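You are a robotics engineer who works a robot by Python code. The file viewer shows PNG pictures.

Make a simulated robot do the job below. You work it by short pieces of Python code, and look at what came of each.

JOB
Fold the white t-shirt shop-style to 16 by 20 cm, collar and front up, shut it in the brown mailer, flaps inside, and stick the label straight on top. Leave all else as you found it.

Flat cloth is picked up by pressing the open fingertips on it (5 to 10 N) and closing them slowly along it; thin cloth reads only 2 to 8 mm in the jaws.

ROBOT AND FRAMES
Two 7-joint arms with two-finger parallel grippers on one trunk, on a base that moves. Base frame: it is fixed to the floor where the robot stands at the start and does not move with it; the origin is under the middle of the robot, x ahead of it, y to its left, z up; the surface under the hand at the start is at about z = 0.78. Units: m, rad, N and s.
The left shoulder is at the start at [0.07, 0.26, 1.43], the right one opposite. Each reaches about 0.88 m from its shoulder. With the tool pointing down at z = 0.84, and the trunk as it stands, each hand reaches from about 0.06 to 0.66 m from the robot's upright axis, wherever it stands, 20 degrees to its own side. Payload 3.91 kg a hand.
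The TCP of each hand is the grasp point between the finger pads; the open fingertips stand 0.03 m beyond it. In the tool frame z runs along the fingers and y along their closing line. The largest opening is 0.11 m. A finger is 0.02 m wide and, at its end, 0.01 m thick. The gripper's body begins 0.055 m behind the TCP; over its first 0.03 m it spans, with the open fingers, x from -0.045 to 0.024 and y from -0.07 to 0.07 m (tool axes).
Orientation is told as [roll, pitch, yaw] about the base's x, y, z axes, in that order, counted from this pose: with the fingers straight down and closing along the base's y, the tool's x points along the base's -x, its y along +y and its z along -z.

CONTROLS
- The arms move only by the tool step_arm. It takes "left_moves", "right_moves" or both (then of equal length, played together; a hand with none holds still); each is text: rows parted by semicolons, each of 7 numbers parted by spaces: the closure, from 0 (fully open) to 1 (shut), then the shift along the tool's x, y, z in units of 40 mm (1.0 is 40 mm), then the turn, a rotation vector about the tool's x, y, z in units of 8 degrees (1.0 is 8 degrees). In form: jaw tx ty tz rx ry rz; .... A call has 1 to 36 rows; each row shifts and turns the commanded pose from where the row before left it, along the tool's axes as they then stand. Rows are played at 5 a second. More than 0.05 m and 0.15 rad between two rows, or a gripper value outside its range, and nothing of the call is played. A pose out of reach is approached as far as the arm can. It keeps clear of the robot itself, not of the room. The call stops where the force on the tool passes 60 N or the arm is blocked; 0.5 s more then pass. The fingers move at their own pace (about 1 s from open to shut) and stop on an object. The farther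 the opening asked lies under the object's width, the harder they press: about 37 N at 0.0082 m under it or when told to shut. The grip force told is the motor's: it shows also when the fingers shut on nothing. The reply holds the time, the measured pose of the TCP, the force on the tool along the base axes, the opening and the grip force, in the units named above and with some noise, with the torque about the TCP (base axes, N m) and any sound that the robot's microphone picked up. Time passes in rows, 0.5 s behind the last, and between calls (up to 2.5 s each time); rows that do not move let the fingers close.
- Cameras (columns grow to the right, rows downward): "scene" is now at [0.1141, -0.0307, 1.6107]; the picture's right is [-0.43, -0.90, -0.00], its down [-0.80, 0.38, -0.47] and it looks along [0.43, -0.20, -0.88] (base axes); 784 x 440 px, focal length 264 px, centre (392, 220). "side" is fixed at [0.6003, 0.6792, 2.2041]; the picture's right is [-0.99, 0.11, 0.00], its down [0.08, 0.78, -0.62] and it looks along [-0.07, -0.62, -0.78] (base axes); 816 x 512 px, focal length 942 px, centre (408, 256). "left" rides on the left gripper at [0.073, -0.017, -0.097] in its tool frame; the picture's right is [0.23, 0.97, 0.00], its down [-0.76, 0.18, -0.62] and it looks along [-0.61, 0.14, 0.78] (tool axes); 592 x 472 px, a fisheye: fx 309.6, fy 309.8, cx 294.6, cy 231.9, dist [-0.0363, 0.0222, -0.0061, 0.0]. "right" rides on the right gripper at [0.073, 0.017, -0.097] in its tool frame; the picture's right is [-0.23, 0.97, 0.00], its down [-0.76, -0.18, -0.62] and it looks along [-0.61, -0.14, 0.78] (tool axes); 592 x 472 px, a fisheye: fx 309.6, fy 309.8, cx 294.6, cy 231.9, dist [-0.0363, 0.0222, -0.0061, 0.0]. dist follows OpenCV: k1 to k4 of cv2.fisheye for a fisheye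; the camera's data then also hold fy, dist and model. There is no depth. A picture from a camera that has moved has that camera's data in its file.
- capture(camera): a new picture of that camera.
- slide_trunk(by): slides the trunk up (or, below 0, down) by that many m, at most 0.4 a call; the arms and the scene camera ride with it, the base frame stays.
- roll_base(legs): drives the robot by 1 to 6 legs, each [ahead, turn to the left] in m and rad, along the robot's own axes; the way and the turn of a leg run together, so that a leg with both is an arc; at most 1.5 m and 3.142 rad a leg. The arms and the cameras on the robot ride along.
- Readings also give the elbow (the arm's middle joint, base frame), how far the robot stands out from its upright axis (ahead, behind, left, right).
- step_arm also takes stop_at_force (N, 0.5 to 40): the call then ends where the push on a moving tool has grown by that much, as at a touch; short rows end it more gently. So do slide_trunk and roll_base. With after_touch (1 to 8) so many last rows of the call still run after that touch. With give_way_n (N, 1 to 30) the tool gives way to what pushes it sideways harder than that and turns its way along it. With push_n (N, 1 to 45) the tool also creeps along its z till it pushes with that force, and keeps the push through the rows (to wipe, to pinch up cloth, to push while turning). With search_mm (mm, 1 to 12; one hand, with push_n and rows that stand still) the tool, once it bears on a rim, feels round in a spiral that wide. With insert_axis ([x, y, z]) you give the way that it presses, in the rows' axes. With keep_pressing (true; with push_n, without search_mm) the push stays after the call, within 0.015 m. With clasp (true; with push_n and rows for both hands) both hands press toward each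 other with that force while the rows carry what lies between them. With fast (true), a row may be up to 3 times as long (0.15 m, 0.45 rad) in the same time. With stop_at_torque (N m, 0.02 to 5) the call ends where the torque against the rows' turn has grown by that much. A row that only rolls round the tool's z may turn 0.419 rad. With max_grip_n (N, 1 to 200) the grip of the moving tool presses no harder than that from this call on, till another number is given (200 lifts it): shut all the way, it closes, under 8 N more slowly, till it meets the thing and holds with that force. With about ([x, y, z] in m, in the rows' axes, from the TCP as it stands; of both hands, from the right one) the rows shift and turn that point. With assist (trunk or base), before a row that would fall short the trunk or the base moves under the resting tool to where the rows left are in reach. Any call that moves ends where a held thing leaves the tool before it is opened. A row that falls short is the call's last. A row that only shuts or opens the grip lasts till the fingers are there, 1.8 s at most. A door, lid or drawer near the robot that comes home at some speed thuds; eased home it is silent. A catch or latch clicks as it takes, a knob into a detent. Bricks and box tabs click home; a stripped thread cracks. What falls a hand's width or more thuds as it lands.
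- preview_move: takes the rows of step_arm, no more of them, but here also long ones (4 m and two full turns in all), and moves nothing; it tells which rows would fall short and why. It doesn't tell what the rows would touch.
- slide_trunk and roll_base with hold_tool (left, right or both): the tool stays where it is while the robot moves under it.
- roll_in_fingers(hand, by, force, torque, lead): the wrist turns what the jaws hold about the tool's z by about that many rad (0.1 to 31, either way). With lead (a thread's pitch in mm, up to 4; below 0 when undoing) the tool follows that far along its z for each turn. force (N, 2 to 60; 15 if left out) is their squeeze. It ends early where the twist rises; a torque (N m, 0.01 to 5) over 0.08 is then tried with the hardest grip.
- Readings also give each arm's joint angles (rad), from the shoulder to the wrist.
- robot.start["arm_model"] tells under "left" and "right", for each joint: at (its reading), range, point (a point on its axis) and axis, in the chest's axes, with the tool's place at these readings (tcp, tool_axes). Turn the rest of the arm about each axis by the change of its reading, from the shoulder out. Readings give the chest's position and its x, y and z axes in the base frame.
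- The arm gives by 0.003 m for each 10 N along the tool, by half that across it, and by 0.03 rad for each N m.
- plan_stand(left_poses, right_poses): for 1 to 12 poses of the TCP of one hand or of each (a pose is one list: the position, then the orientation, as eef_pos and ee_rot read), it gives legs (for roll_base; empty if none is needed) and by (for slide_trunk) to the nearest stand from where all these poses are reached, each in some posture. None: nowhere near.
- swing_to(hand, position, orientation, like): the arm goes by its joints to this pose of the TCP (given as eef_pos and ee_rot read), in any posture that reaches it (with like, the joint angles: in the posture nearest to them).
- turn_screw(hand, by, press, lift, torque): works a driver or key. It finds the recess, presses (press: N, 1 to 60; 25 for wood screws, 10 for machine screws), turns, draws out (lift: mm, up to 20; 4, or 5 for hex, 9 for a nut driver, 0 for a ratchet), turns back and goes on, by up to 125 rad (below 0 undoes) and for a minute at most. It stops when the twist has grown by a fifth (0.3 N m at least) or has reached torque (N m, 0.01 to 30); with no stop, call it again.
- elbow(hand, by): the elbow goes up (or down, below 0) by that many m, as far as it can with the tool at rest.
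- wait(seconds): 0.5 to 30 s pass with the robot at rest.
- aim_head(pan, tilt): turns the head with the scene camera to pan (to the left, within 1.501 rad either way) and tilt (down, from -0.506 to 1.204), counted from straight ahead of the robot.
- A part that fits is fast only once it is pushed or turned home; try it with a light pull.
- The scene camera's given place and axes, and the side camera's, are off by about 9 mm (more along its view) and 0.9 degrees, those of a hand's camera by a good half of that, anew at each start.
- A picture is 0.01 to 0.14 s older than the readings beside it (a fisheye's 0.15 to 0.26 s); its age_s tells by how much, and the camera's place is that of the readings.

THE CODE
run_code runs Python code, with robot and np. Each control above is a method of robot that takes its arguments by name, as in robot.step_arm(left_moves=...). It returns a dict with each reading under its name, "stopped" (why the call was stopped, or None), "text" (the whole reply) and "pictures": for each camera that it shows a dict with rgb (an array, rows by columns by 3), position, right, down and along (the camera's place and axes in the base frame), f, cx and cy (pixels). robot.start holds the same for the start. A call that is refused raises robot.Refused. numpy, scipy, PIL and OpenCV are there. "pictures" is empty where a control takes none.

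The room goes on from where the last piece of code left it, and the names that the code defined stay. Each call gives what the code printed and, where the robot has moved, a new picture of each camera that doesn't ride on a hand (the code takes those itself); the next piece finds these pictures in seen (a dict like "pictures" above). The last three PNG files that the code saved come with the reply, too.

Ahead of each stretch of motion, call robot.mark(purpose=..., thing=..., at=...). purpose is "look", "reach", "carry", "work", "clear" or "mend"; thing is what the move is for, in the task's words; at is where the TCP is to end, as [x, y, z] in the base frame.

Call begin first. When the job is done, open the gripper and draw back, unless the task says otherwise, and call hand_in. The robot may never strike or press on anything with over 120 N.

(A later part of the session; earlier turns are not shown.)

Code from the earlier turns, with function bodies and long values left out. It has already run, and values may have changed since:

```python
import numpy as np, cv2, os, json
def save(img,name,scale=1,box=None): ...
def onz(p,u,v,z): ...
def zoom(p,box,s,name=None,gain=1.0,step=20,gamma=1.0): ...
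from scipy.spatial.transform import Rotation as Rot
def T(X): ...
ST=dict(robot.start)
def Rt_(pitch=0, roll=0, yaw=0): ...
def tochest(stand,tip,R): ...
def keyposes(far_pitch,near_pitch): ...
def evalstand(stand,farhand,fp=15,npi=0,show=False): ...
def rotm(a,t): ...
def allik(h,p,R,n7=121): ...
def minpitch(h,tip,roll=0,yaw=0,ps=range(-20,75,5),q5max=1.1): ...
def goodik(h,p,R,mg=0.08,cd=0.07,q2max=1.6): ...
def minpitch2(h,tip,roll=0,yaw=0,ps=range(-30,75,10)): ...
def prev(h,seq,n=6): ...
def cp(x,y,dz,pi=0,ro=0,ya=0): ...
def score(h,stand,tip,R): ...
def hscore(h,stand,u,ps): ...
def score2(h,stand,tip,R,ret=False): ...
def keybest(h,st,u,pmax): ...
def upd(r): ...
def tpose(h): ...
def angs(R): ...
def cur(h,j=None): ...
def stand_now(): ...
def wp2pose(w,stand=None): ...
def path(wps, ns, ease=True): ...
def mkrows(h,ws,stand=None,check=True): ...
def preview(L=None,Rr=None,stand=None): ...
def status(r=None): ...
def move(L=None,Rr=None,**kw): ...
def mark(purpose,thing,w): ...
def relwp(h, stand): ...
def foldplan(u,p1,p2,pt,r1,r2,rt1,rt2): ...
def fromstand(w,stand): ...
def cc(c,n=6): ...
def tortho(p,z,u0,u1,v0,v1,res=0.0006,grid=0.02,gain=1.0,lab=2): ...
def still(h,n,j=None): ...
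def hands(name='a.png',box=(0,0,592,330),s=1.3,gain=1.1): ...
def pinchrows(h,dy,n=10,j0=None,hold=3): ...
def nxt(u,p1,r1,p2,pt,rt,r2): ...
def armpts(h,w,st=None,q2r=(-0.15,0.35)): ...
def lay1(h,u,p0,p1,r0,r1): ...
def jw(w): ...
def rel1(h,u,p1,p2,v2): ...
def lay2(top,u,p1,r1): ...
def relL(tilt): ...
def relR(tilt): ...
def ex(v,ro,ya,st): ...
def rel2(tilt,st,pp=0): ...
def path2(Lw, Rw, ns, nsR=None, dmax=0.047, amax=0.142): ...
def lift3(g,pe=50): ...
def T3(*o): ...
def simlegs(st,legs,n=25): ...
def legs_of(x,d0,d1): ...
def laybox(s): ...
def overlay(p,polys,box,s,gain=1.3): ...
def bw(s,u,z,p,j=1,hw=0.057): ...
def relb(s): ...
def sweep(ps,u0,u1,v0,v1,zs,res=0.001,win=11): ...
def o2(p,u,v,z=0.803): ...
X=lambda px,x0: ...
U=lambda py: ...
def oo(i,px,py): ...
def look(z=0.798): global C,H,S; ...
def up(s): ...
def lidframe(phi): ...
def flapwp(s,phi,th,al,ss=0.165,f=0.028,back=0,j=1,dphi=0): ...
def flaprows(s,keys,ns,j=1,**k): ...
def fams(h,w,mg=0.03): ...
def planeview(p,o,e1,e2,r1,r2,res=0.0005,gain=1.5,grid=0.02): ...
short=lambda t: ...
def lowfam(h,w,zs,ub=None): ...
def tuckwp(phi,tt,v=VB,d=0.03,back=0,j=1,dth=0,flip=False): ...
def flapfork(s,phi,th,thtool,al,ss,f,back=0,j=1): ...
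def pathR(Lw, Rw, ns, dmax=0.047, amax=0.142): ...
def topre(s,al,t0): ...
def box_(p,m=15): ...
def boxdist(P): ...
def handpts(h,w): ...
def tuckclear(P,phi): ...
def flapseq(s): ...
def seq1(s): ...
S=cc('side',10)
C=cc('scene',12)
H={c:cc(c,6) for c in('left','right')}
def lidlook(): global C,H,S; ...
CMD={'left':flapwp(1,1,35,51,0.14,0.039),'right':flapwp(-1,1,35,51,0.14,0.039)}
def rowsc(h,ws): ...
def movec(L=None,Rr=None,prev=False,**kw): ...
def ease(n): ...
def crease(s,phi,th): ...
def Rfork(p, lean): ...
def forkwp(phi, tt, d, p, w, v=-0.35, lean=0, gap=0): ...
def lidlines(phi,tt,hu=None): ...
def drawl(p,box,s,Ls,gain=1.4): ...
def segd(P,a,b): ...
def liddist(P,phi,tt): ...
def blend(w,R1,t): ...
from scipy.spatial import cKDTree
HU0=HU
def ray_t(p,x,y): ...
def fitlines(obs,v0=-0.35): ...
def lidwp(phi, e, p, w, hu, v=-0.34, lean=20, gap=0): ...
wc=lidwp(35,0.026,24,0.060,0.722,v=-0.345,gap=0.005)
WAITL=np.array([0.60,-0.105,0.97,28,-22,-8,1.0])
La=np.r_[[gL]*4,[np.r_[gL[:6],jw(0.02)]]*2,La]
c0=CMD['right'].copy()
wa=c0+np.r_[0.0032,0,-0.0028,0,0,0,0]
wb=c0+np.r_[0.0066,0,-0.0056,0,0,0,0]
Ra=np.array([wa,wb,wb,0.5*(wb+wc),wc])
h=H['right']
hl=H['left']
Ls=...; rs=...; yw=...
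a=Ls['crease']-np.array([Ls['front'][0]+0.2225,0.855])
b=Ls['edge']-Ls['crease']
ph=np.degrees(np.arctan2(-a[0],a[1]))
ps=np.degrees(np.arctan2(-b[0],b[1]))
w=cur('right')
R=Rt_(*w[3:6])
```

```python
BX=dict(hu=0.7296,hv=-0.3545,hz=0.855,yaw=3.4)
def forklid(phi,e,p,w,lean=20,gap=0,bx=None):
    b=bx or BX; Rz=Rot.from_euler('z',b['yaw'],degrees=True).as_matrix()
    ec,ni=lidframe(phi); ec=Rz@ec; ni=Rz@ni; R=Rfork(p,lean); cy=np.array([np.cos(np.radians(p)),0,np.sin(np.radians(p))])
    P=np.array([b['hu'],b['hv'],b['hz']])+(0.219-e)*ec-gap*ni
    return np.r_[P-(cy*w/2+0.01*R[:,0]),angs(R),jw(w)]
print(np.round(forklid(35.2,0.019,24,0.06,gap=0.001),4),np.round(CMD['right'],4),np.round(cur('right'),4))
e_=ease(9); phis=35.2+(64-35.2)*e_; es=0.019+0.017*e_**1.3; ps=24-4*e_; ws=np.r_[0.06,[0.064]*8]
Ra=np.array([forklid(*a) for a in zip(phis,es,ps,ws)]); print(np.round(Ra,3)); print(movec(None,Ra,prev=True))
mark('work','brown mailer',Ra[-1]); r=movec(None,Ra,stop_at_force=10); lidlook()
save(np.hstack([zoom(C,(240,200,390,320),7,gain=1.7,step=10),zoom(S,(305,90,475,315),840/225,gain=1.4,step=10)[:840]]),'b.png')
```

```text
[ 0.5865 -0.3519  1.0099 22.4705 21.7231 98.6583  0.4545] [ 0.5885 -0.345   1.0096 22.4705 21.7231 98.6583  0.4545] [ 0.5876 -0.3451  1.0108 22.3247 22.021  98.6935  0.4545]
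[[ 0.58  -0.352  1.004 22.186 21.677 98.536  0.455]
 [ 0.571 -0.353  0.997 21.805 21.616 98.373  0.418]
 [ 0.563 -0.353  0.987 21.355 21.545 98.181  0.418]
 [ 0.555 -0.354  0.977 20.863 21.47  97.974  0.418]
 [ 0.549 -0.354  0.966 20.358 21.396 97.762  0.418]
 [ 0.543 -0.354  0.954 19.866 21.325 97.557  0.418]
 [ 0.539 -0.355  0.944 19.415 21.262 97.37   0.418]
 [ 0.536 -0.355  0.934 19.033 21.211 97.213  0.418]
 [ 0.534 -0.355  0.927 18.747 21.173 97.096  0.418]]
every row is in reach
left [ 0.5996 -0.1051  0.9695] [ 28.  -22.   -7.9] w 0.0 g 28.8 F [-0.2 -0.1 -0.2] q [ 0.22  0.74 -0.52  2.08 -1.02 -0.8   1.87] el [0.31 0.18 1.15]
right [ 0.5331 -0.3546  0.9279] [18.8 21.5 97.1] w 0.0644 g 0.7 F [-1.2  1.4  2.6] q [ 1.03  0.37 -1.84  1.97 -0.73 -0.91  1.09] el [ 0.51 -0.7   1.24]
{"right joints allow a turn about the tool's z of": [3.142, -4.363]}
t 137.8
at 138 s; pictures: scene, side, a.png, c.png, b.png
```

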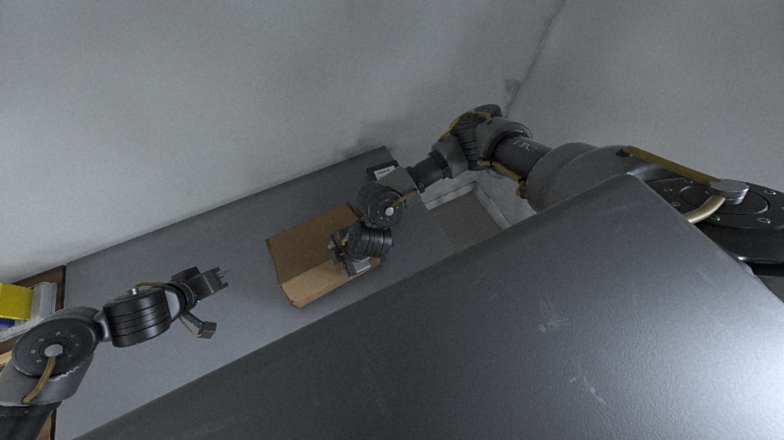

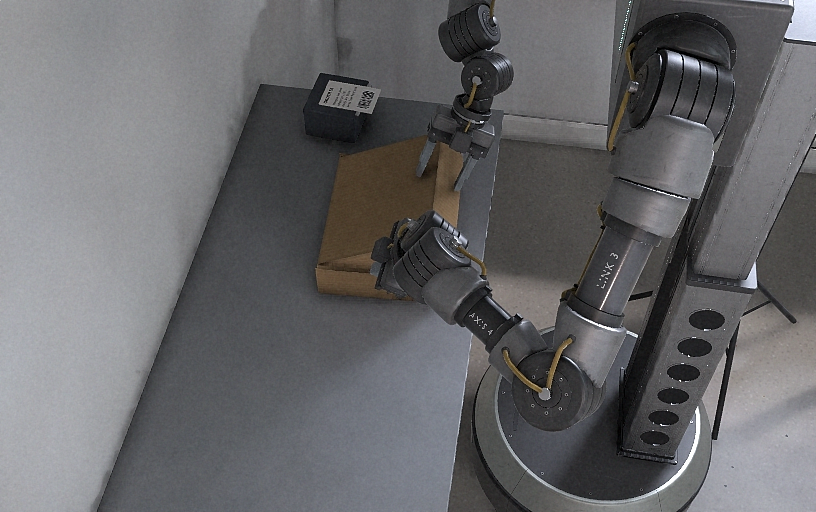

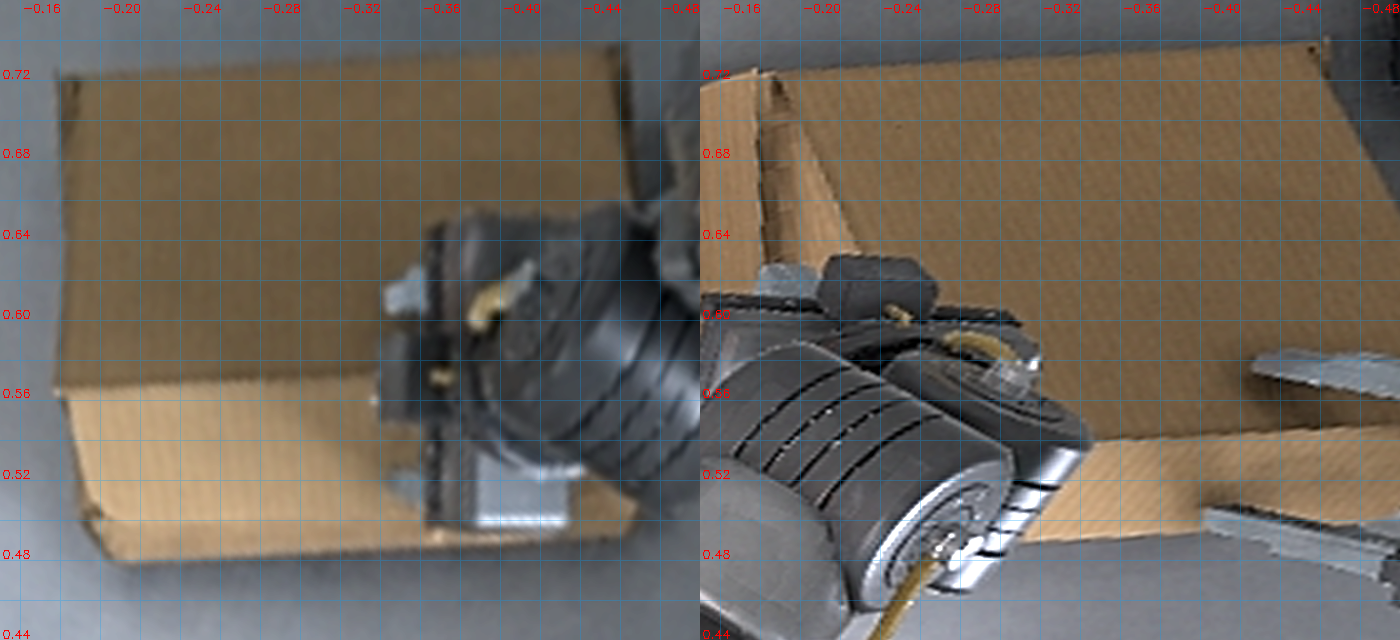

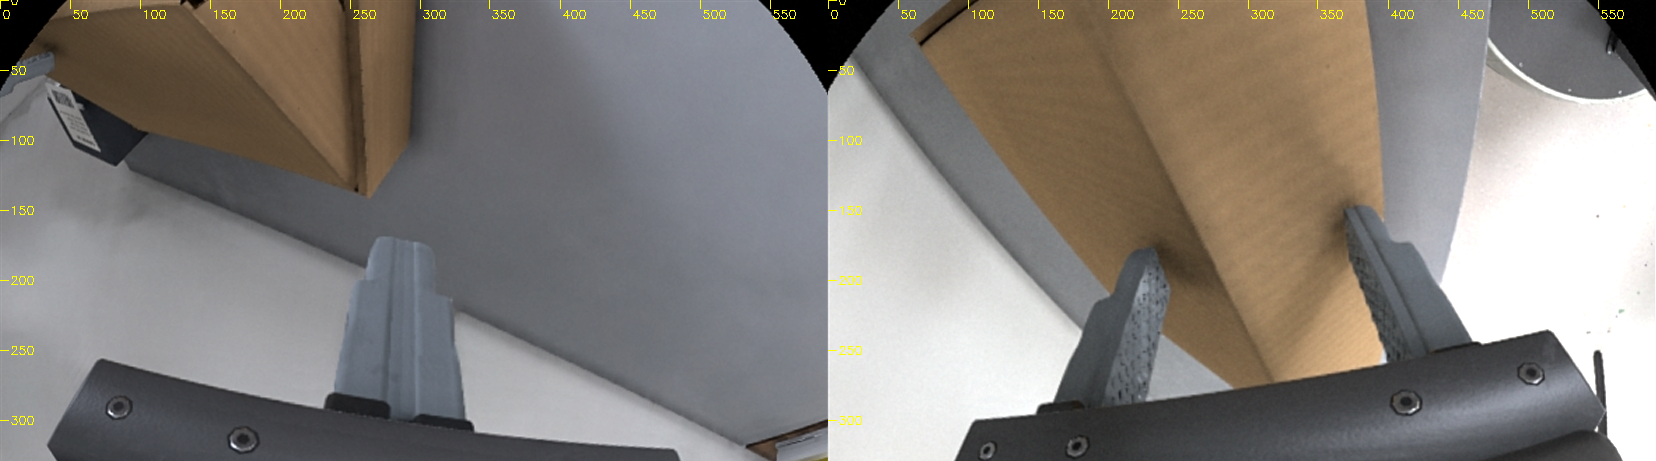

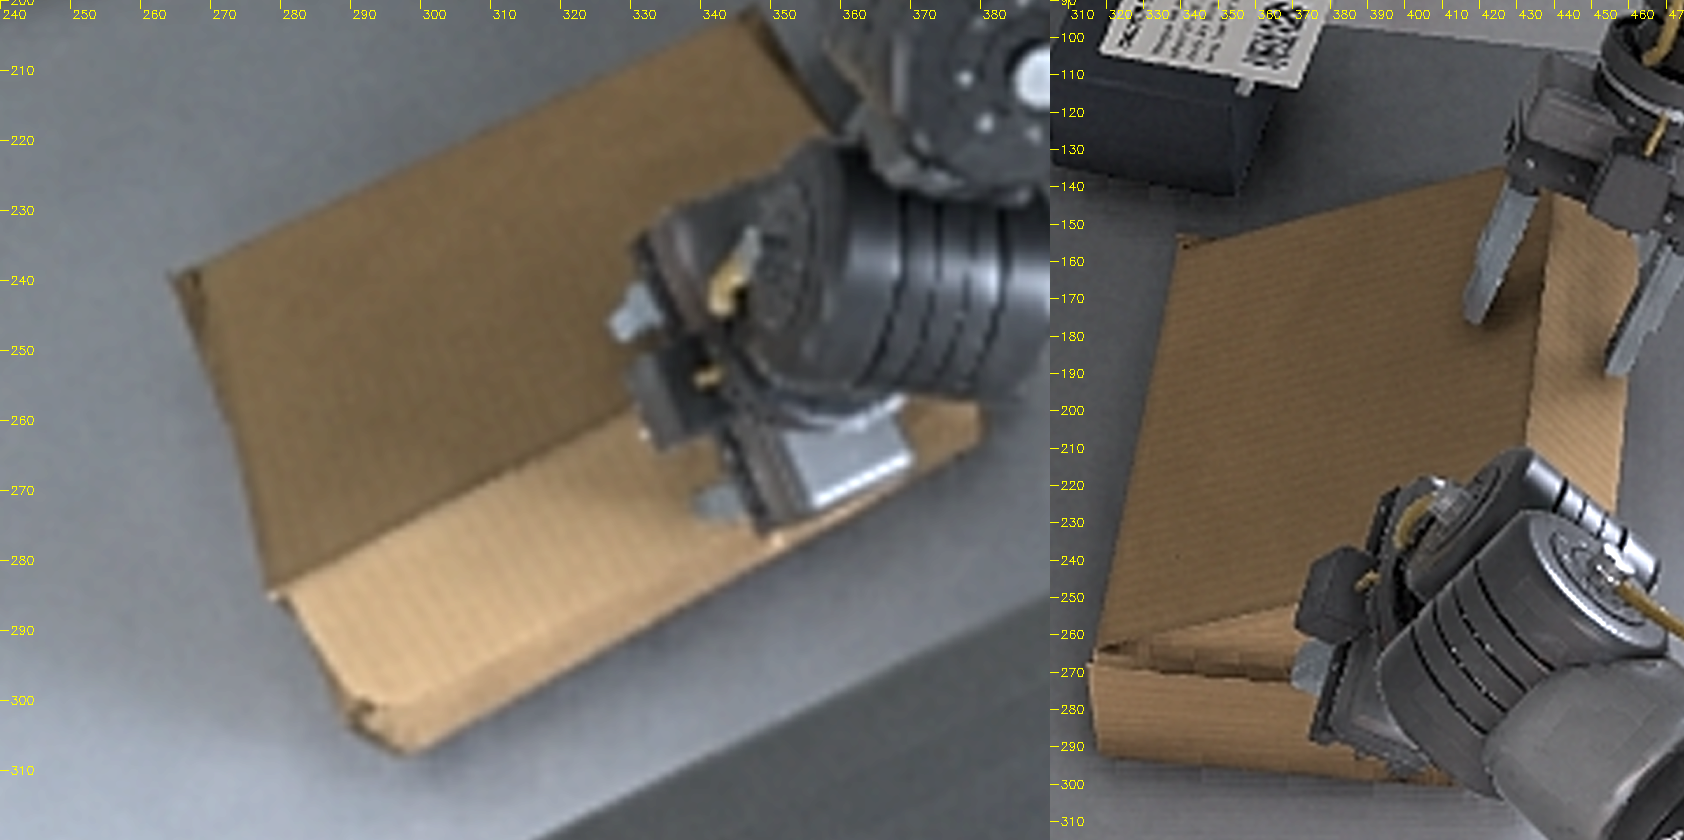

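```python
save(zoom(H['right'],(50,0,492,300),3,gain=1.4,step=20),'c.png'); save(zoom(S,(305,120,485,310),6,gain=1.5,step=10),'a.png')
```

```text
at 138 s; pictures: c.png, a.png
```

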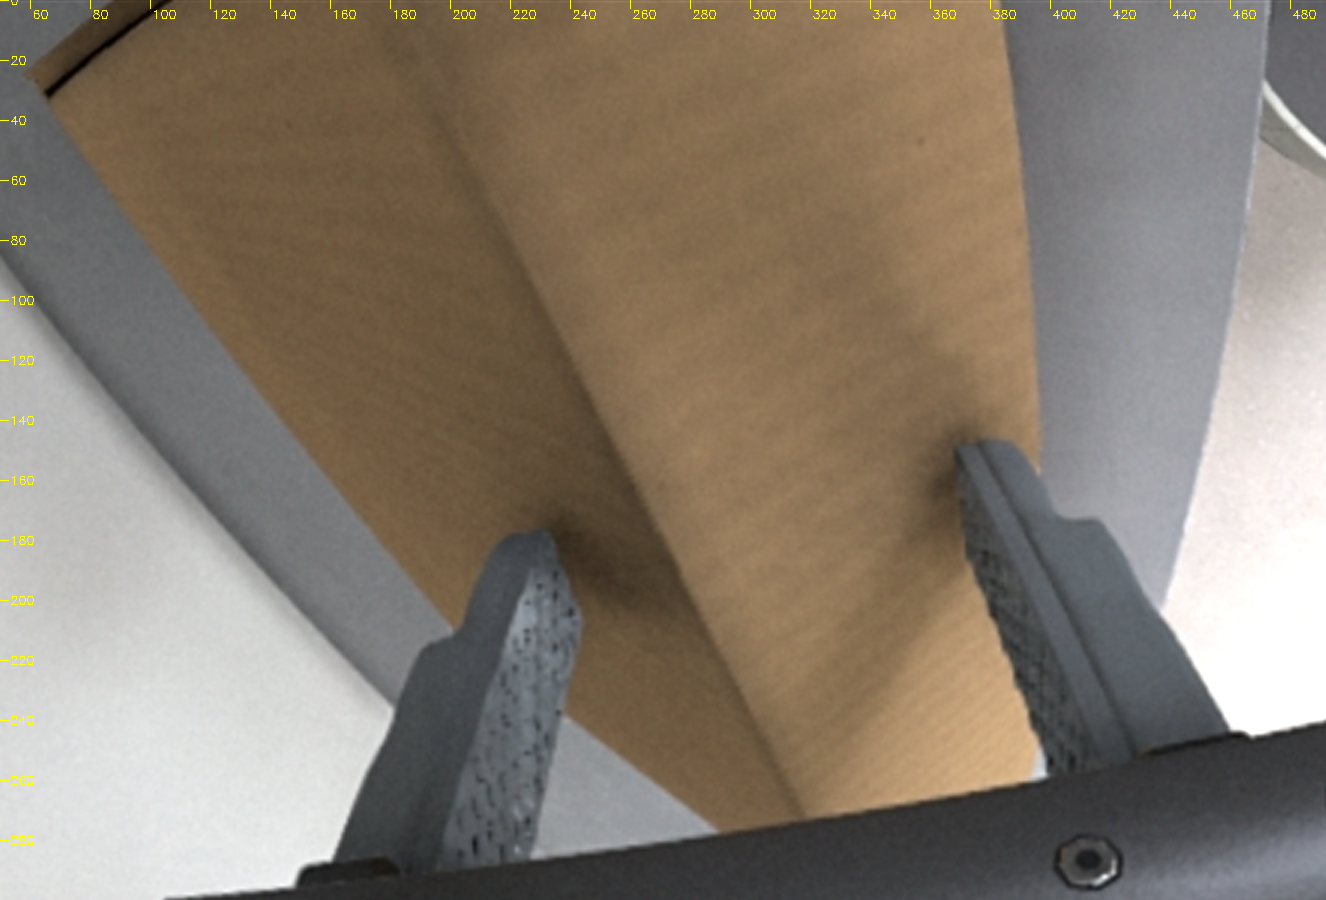

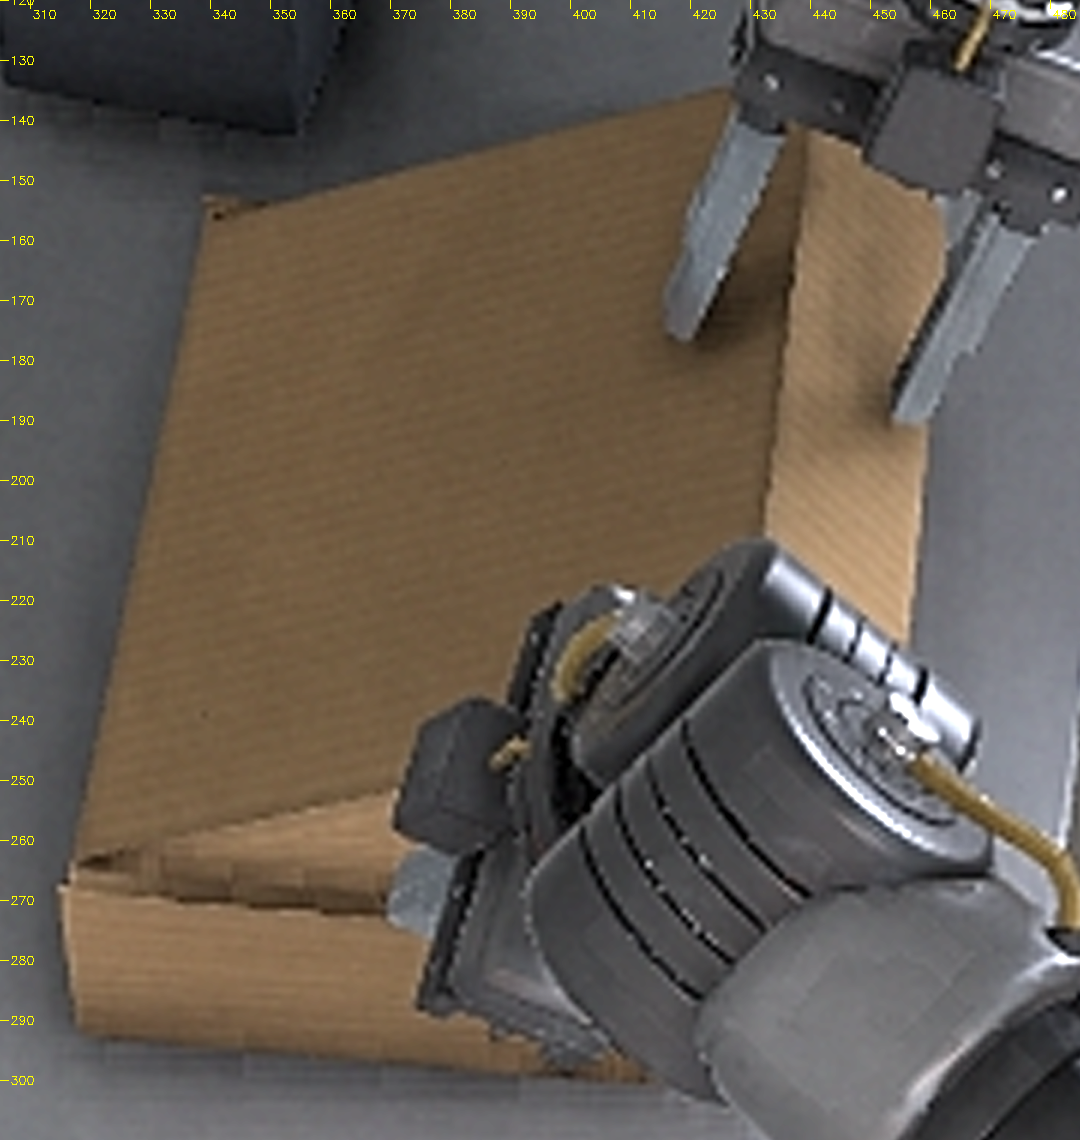

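```python
h=H['right']
yw,Ls,rs=fitlines({'crease':[(S,439.5,145),(S,432.5,208),(C,281,283.5),(C,329,259),(h,203,45),(h,260,158),(h,317,270)],
 'edge':[(S,462.5,160),(S,459,200),(S,456.5,226),(C,305,299),(C,340,281.5),(h,383,0),(h,396,140)],
 'hinge':[(S,318,260),(S,338.5,160),(C,270,237),(C,343,202.5),(h,80,50),(h,180,188)]},v0=-0.364)
print(yw,Ls,rs)
a=Ls['crease']-Ls['hinge']; b=Ls['edge']-Ls['crease']
ph=np.degrees(np.arctan2(-a[0],a[1])); ps=np.degrees(np.arctan2(-b[0],b[1])); print(np.linalg.norm(a),ph,np.linalg.norm(b),ps-ph)
w=cur('right'); R=Rt_(*w[3:6]); cs=[w[:3]+y*R[:,1]+0.01*R[:,0] for y in(-0.032,0.032)]; print(np.round(cs,4))
for c in cs:
    d=c[[0,2]]-Ls['crease']; ec,ni=lidframe(ph); print('s,n',np.round([d@ec[[0,2]],d@ni[[0,2]]],4))
```

```text
3.121984650746655 {'crease': array([0.535 , 0.9499]), 'edge': array([0.493 , 0.8738]), 'hinge': array([0.734 , 0.8541])} [-0.6  0.3 -0.1  0.7  0.1 -0.2 -0.2  0.7  1.4  1.4 -1.5  2.4 -2.2 -2.2
  0.5 -0.4  0.7 -1.   3.  -2.8]
0.2208588689638702 64.2935090367545 0.08692071099571146 86.81194840865274
[[ 0.5643 -0.3641  0.9356]
 [ 0.5042 -0.3639  0.9136]]
s,n [-0.0326  0.0002]
s,n [0.012 0.046]
at 138 s; pictures: none, as the robot has not moved
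```

```python
BX=dict(hu=0.7333,hv=-0.3535,hz=0.8545,yaw=3.1)
def forkfix(phi,tt,e,d,sq=0.001):
    vs=e+d*np.cos(np.radians(tt)); vn=d*np.sin(np.radians(tt)); w=np.hypot(vs,vn); be=np.degrees(np.arctan2(vs,vn))
    wp=forklid(phi,e-0.0012,phi-be,w); wp[6]=jw(w-sq); return wp
print(np.round(forkfix(64.3,75.4,0.0326,0.0475,0),4),np.round(CMD['right'],4))
off=CMD['right']-forkfix(64.3,75.4,0.0326,0.0475,0); off[3:]=0; print(off)
seq=[(65,83,0.047),(66,90.5,0.0465),(67.2,97,0.046),(68.6,103,0.0455),(70.2,108.5,0.045),(71.5,108.5,0.045)]
Ra=np.array([forkfix(p,t,0.0326,d)+off for p,t,d in seq]); print(np.round(Ra,4),(1-Ra[:,6])*0.11); print(movec(None,Ra,prev=True))
print([round(boxdist(np.vstack(list(handpts('right',w).values()))-[0.018,0,0]),3) for w in Ra])
mark('work','brown mailer',Ra[-1]); r=movec(None,Ra); lidlook()
save(np.hstack([zoom(C,(240,200,390,320),7,gain=1.7,step=10),zoom(S,(305,90,485,315),840/225,gain=1.4,step=10)[:840]]),'b.png')
```

```text
[ 0.5333 -0.3532  0.928  18.9164 21.1952 97.1652  0.4179] [ 0.5342 -0.3549  0.9275 18.7472 21.1728 97.096   0.4182]
[ 0.0008937  -0.00161308 -0.00052872  0.          0.          0.
  0.        ]
[[  0.5357  -0.3549   0.9233  23.9492  21.9773  99.3034   0.4602]
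 [  0.5371  -0.355    0.9185  29.2236  23.0728 101.7483   0.4949]
 [  0.5382  -0.3551   0.9136  34.0807  24.3899 104.2556   0.5269]
 [  0.539   -0.3552   0.9084  38.808   26.0343 107.021    0.5577]
 [  0.5396  -0.3553   0.9029  43.3817  28.0724 110.1189   0.5869]
 [  0.5385  -0.3553   0.8984  44.5256  28.668  110.9769   0.5869]] [0.05937563 0.05555575 0.05204007 0.04865552 0.04544123 0.04544123]
every row is in reach
[np.float64(0.048), np.float64(0.04), np.float64(0.033), np.float64(0.027), np.float64(0.021), np.float64(0.016)]
left [ 0.6    -0.1048  0.9691] [ 28.  -22.   -7.9] w 0.0 g 28.8 F [-0.3 -0.2 -0.1] q [ 0.22  0.74 -0.52  2.08 -1.02 -0.8   1.87] el [0.31 0.18 1.15]
right [ 0.5385 -0.3544  0.8992] [ 44.6  28.9 111. ] w 0.0454 g 0.0 F [-1.5 -0.4  1.6] q [ 0.89  0.17 -2.55  1.8   1.26 -1.14 -0.34] el [ 0.48 -0.64  1.17]
{"right joints allow a turn about the tool's z of": [4.538, -2.618]}
t 139.6
at 140 s; pictures: scene, side, a.png, c.png, b.png
```

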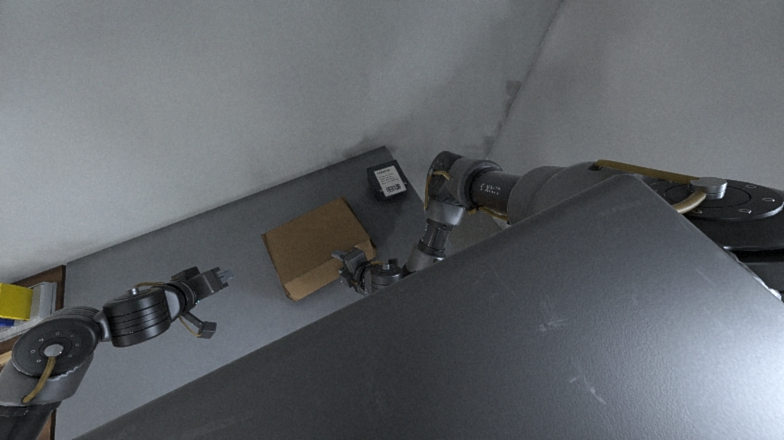

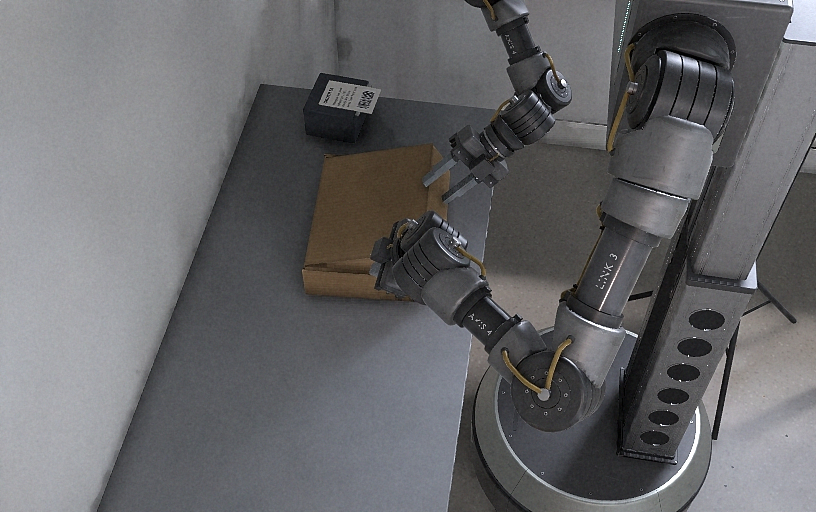

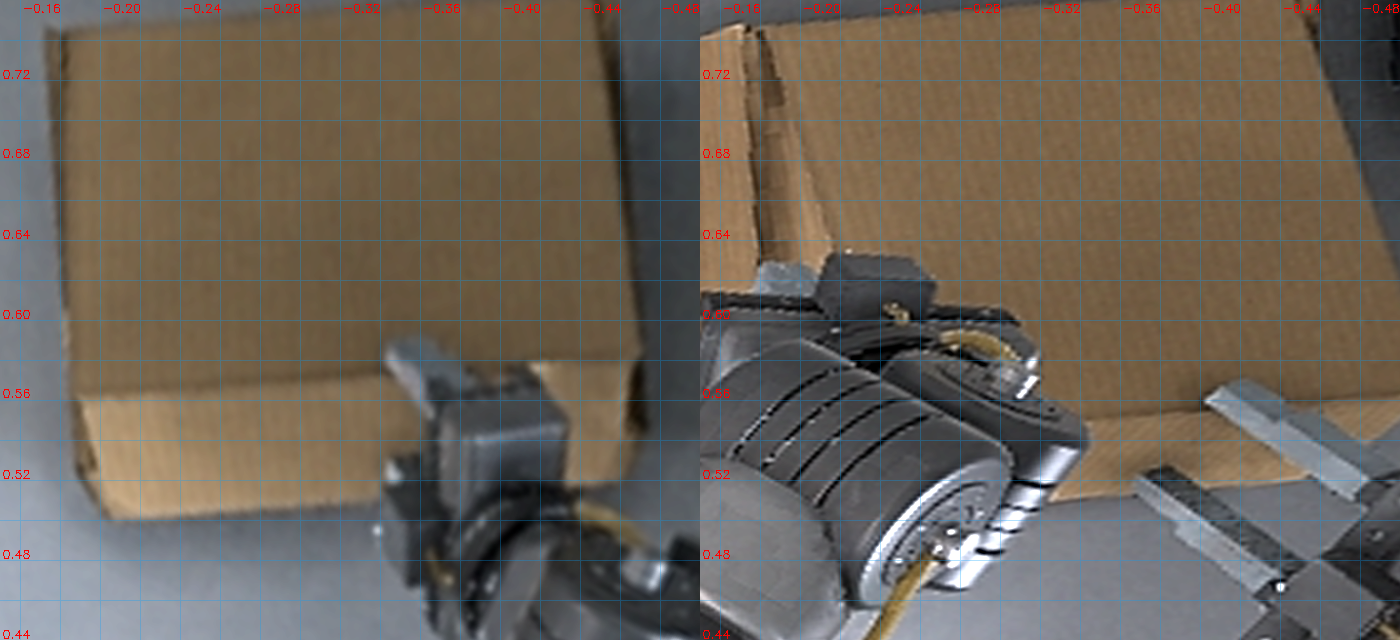

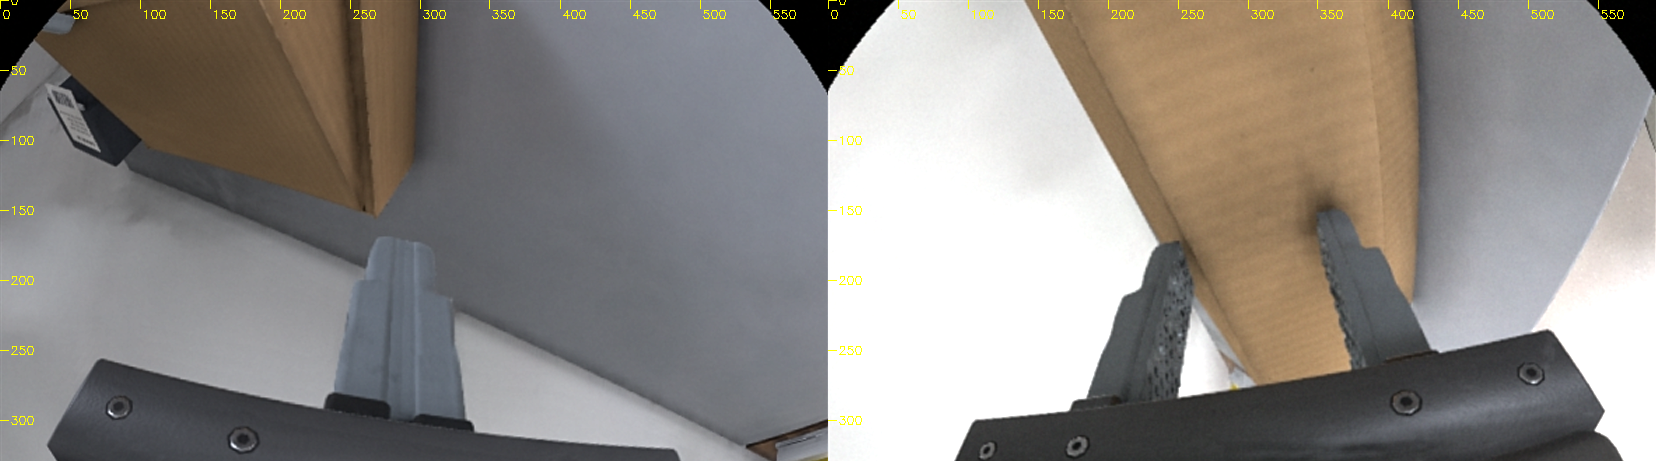

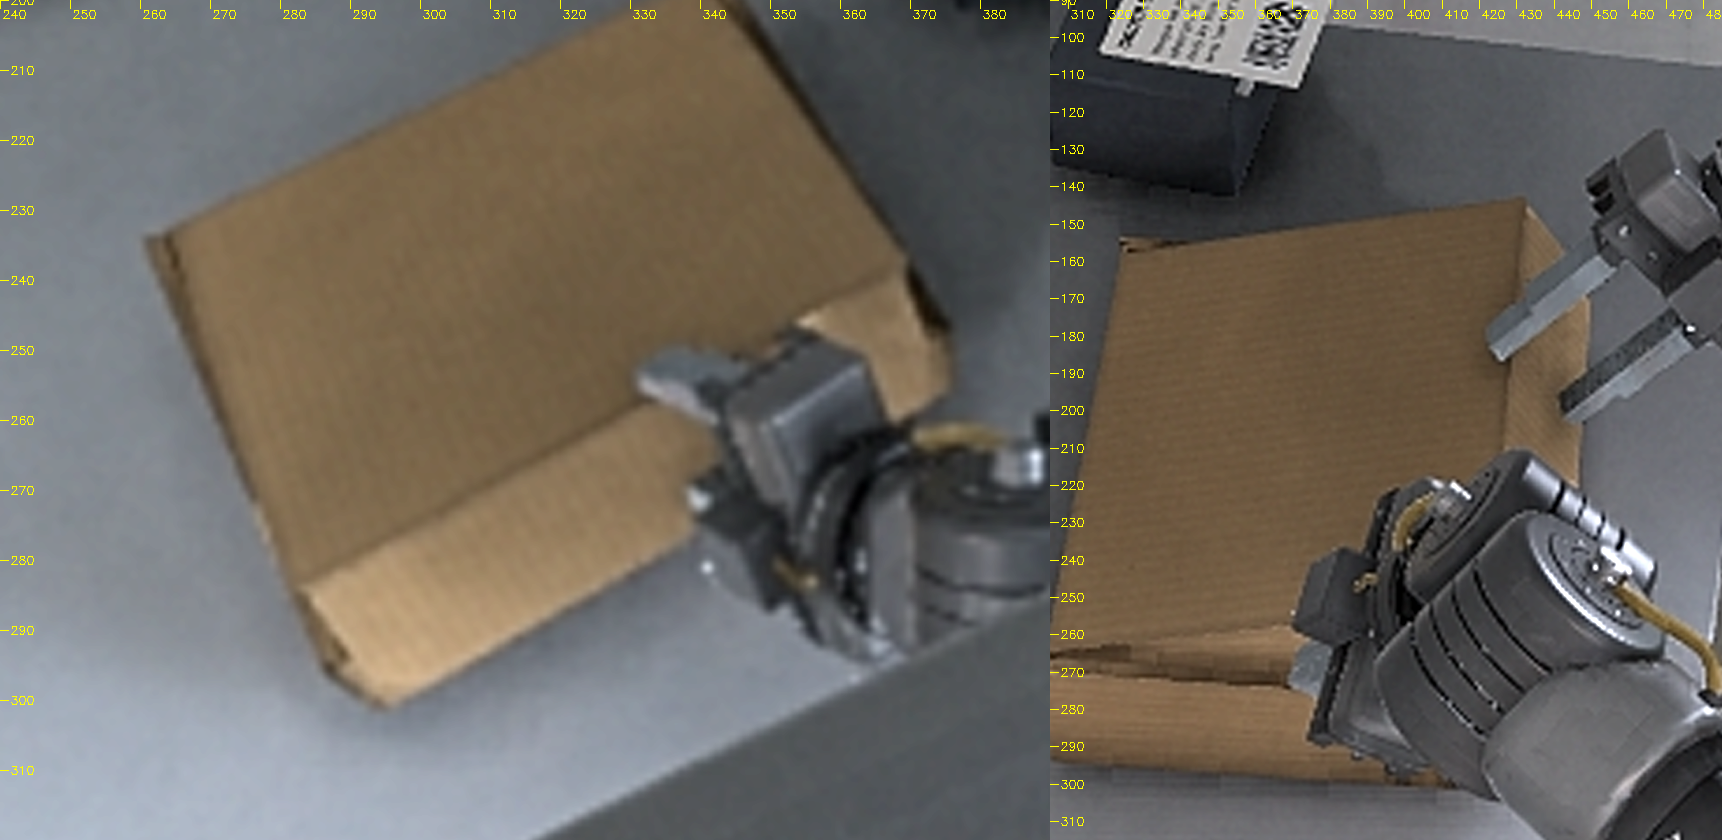

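```python
save(zoom(H['right'],(100,0,492,300),3.2,gain=1.3,step=20),'c.png'); save(zoom(S,(295,130,475,310),6,gain=1.5,step=10),'a.png'); save(zoom(C,(250,185,390,310),8,gain=1.6,step=10),'b.png')
```

```text
at 140 s; pictures: c.png, a.png, b.png
```

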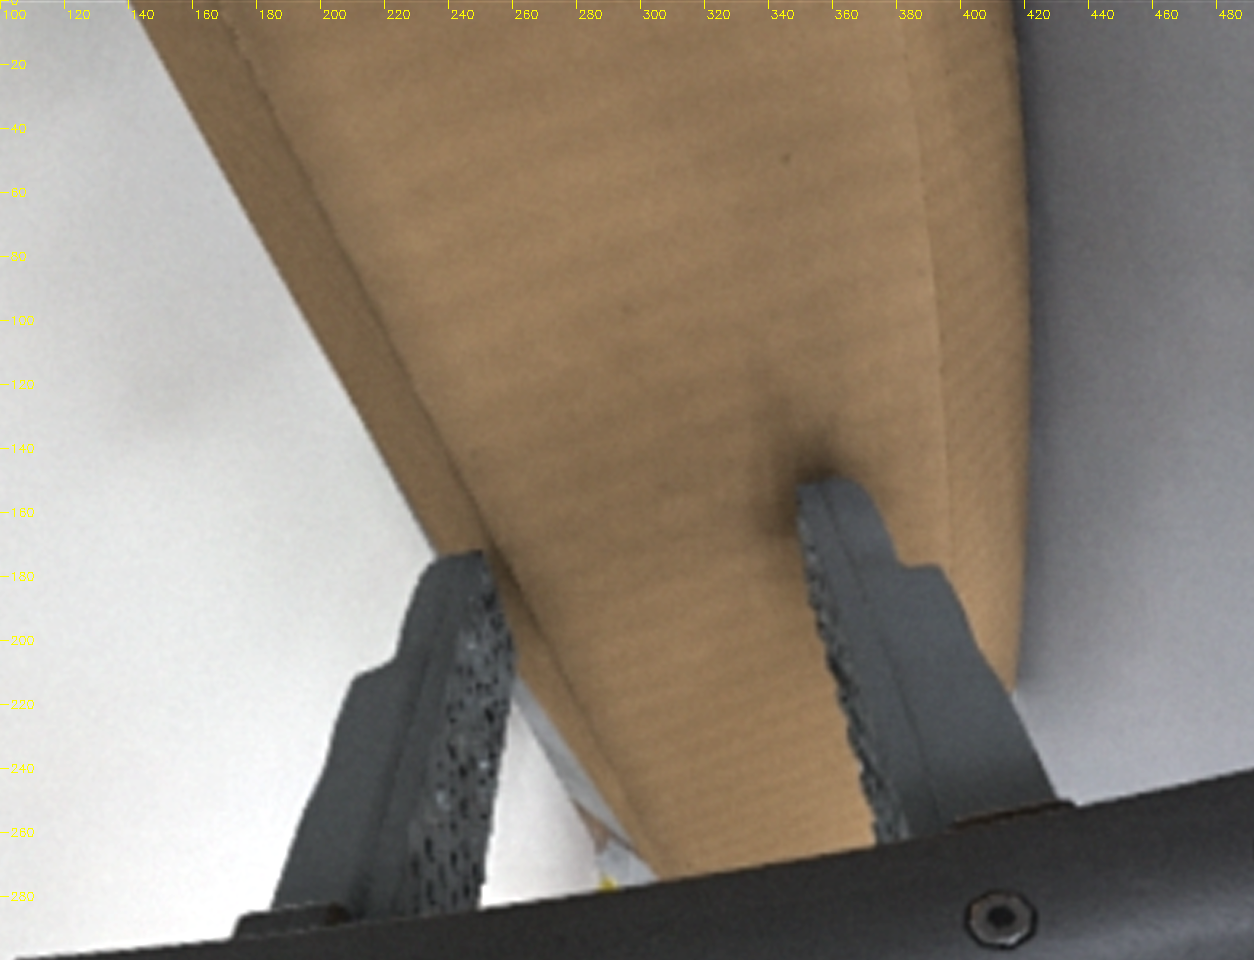

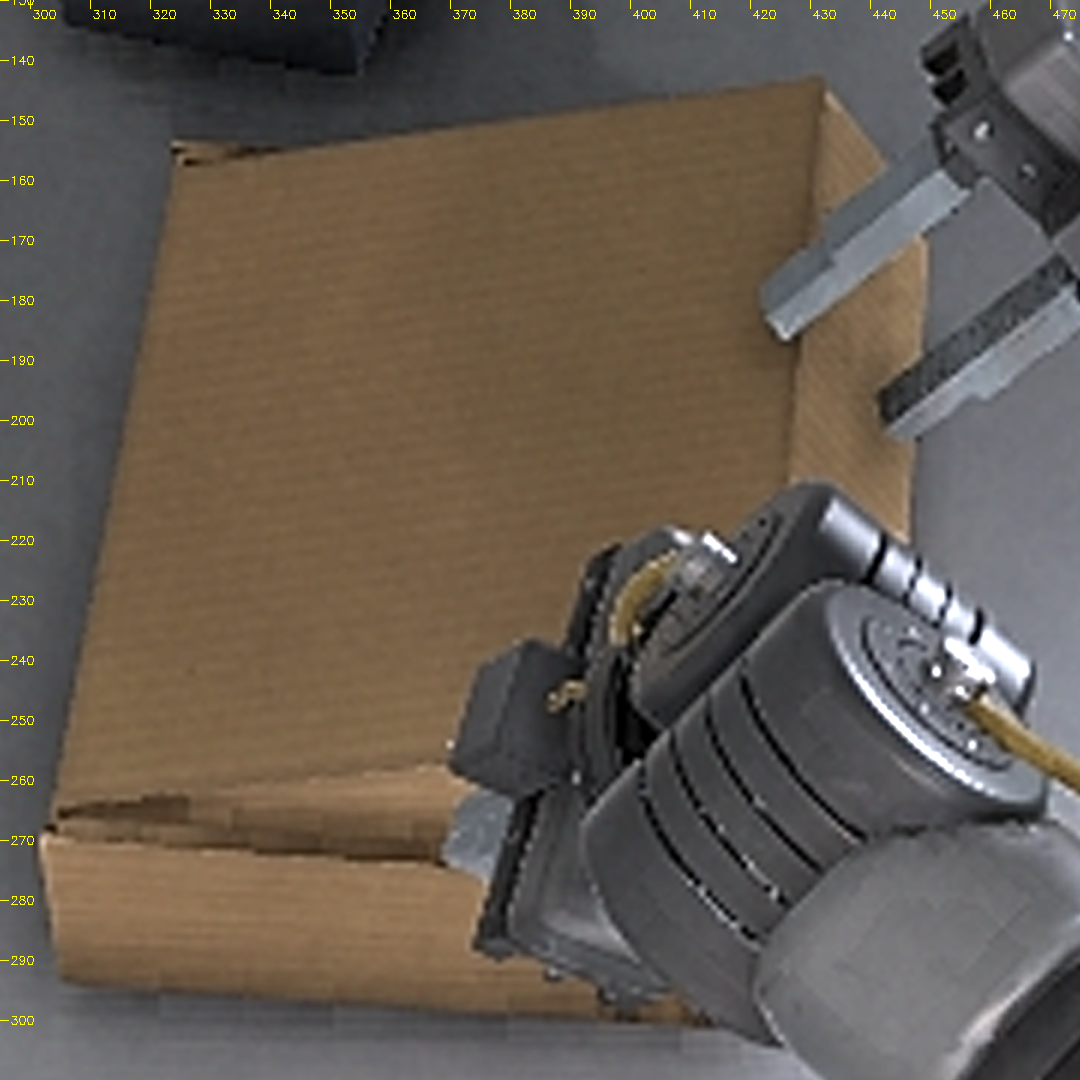

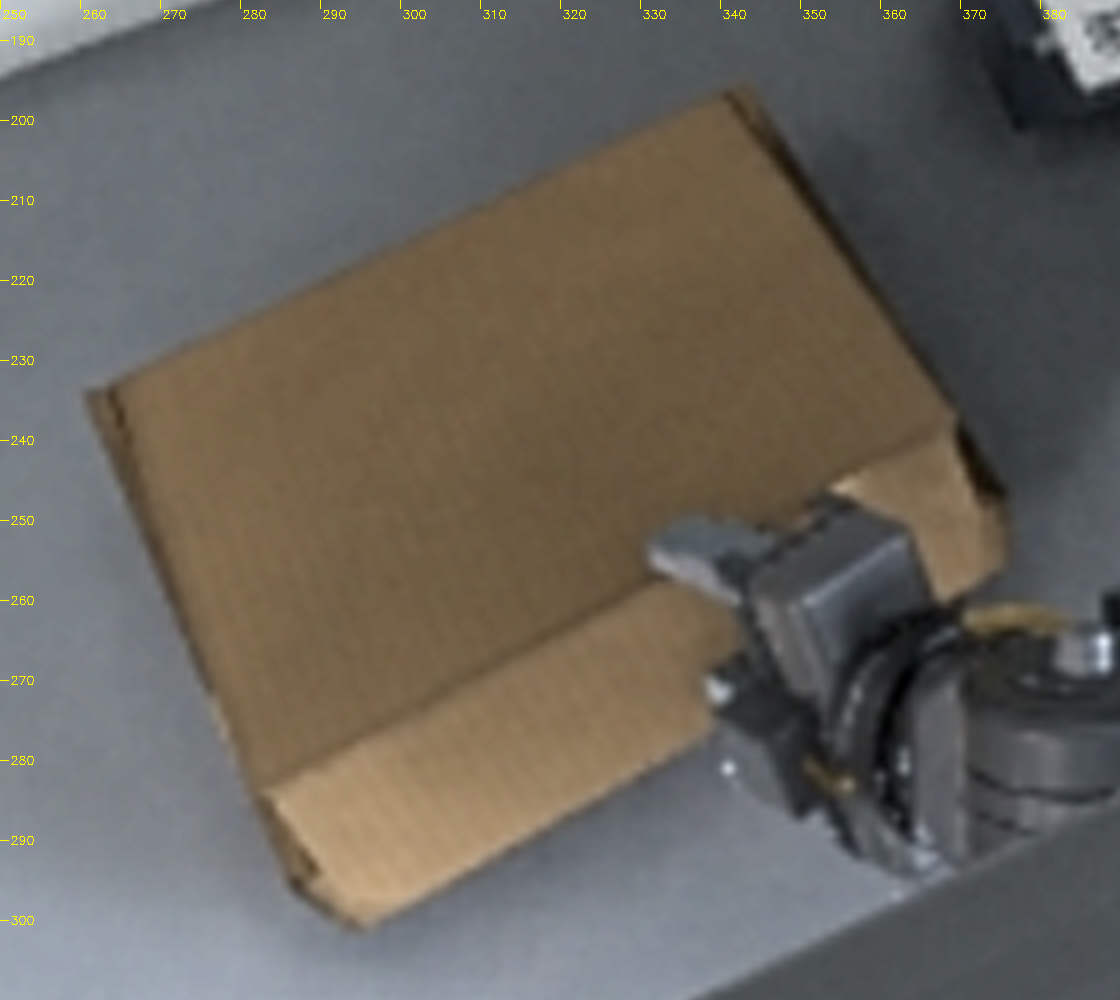

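```python
h=H['right']
yw,Ls,rs=fitlines({'crease':[(S,432,148),(S,426.5,208),(C,284,284),(C,330,258),(C,366,238.5),(h,168,0),(h,240,143),(h,305,268)],
 'edge':[(S,449.5,178),(S,446.5,217),(C,302,298),(C,337,277.5),(h,381.5,5),(h,392,90),(h,396.5,165)],
 'hinge':[(S,304,260),(S,323,160),(C,267,232),(C,338,197.5),(h,141,2),(h,235,170)],
 'bottom':[(C,300,299.5),(C,374,257),(h,417,0),(h,422,110),(h,418,210)]},v0=-0.364)
print(yw,Ls,rs)
a=Ls['crease']-Ls['hinge']; b=Ls['edge']-Ls['crease']
ph=np.degrees(np.arctan2(-a[0],a[1])); ps=np.degrees(np.arctan2(-b[0],b[1])); print(np.linalg.norm(a),ph,np.linalg.norm(b),ps-ph)
w=cur('right'); R=Rt_(*w[3:6]); cs=[w[:3]+y*R[:,1]+0.01*R[:,0] for y in(-0.0227,0.0227)]; print(np.round(cs,4))
for c in cs:
    d=c[[0,2]]-Ls['crease']; ec,ni=lidframe(ph); print('s,n',np.round([d@ec[[0,2]],d@ni[[0,2]]],4))
print('rear corners',T3((S,302,270),(C,260.7,234)),T3((S,324,153.5),(C,344,195.5)))
print('front-left top',T(onz(C,286,294,0.854)),'front right top',T(onz(C,376,247,0.854)))
```

```text
4.735345032119498 {'crease': array([0.5494, 0.9165]), 'edge': array([0.5117, 0.862 ]), 'hinge': array([0.7611, 0.8556]), 'bottom': array([0.5273, 0.8066])} [ 0.8  0.3  0.5 -1.3 -0.7  1.2  0.3 -0.9 -0.6 -1.1  2.2  1.3 -0.3 -0.7
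 -1.1 -2.  -1.   2.2  2.   0.2 -2.  -0.2  0.1  0.8 -0.2 -0.6]
0.22028549657206212 73.95099520746682 0.0662686954753147 71.37572405256849
[[ 0.5561 -0.3638  0.9139]
 [ 0.526  -0.3636  0.8799]]
s,n [-0.0072  0.0007]
s,n [0.0124 0.0416]
rear corners (array([ 0.748, -0.172,  0.852]), array([0.0001, 0.0001])) (array([ 0.77 , -0.461,  0.849]), array([0.0022, 0.0022]))
front-left top [ 0.53137978 -0.18806833  0.854     ] front right top [ 0.54495593 -0.47409178  0.854     ]
at 140 s; pictures: none, as the robot has not moved
```

```python
JB=jw(0.10)
Lw=[CMD['left'],[0.72,-0.22,0.95,22,-14,-4,jw(0.07)],[0.782,-0.318,0.885,15,-3,0,JB],[0.786,-0.328,0.833,14,0,0,JB]]
La,_=pathR(Lw,None,[4,4,3]); n=len(La)
r1=CMD['right'].copy(); r1[:3]+=[0.000,0,0.013]
Ra=np.array([CMD['right']+(r1-CMD['right'])*min(1,max(0,(i+1-(n-5))/4)) for i in range(n)])
print(n,movec(La,Ra,prev=True))
HU=0.758; kd=cKDTree(np.vstack(list(handpts('right',r1).values())))
for w in La:
    hp=handpts('left',w); print(np.round(w,3),{k:round(float(liddist(P,70,75)[0]),3) for k,P in hp.items()},round(kd.query(np.vstack(list(hp.values())))[0].min(),3))
HU=HU0
L2=np.r_[La,[La[-1]+np.r_[-d,0,0,0,0,0,0] for d in(0.015,0.03,0.05)]]; print(movec(L2,np.r_[Ra,[Ra[-1]]*3],prev=True))
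```

```text
12 left: row 12 (row 12: the arm is stretched; short by 0.007 m and 0.0 rad; the last pose is in reach with the trunk moved by -0.15 m; )
[  0.613  -0.117   0.968  27.441 -21.245  -7.584   0.927] {'fing': 0.08, 'body': 0.122, 'wrist': 0.167, 'cam': 0.147} 0.189
[  0.644  -0.144   0.965  26.102 -19.457  -6.63    0.762] {'fing': 0.065, 'body': 0.114, 'wrist': 0.148, 'cam': 0.121} 0.17
[  0.675  -0.173   0.96   24.599 -17.48   -5.625   0.592] {'fing': 0.066, 'body': 0.115, 'wrist': 0.137, 'cam': 0.103} 0.159
[  0.706  -0.204   0.954  22.96  -15.316  -4.591   0.434] {'fing': 0.063, 'body': 0.116, 'wrist': 0.137, 'cam': 0.096} 0.14
[  0.728  -0.231   0.946  21.309 -12.999  -3.558   0.325] {'fing': 0.059, 'body': 0.114, 'wrist': 0.141, 'cam': 0.101} 0.123
[  0.748  -0.26    0.933  19.405 -10.143  -2.314   0.236] {'fing': 0.055, 'body': 0.109, 'wrist': 0.14, 'cam': 0.101} 0.114
[ 0.765 -0.287  0.917 17.42  -7.113 -1.111  0.158] {'fing': 0.047, 'body': 0.104, 'wrist': 0.135, 'cam': 0.097} 0.116
[ 0.777 -0.309  0.899 15.774 -4.483 -0.262  0.106] {'fing': 0.036, 'body': 0.096, 'wrist': 0.126, 'cam': 0.089} 0.11
[ 7.8200e-01 -3.1900e-01  8.8200e-01  1.4908e+01 -2.7600e+00  5.0000e-03
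  9.1000e-02] {'fing': 0.024, 'body': 0.085, 'wrist': 0.114, 'cam': 0.077} 0.103
[ 7.8400e-01 -3.2400e-01  8.6100e-01  1.4449e+01 -1.4520e+00  1.4000e-02
  9.1000e-02] {'fing': 0.016, 'body': 0.068, 'wrist': 0.097, 'cam': 0.06} 0.096
[ 7.8600e-01 -3.2700e-01  8.4200e-01  1.4123e+01 -4.2000e-01  7.0000e-03
  9.1000e-02] {'fing': 0.013, 'body': 0.052, 'wrist': 0.079, 'cam': 0.042} 0.093
[ 0.786 -0.328  0.833 14.     0.     0.     0.091] {'fing': 0.011, 'body': 0.044, 'wrist': 0.071, 'cam': 0.034} 0.092
left: row 12 (row 12: the arm is stretched; short by 0.007 m and 0.0 rad; AP; )
at 140 s; pictures: scene, side
```

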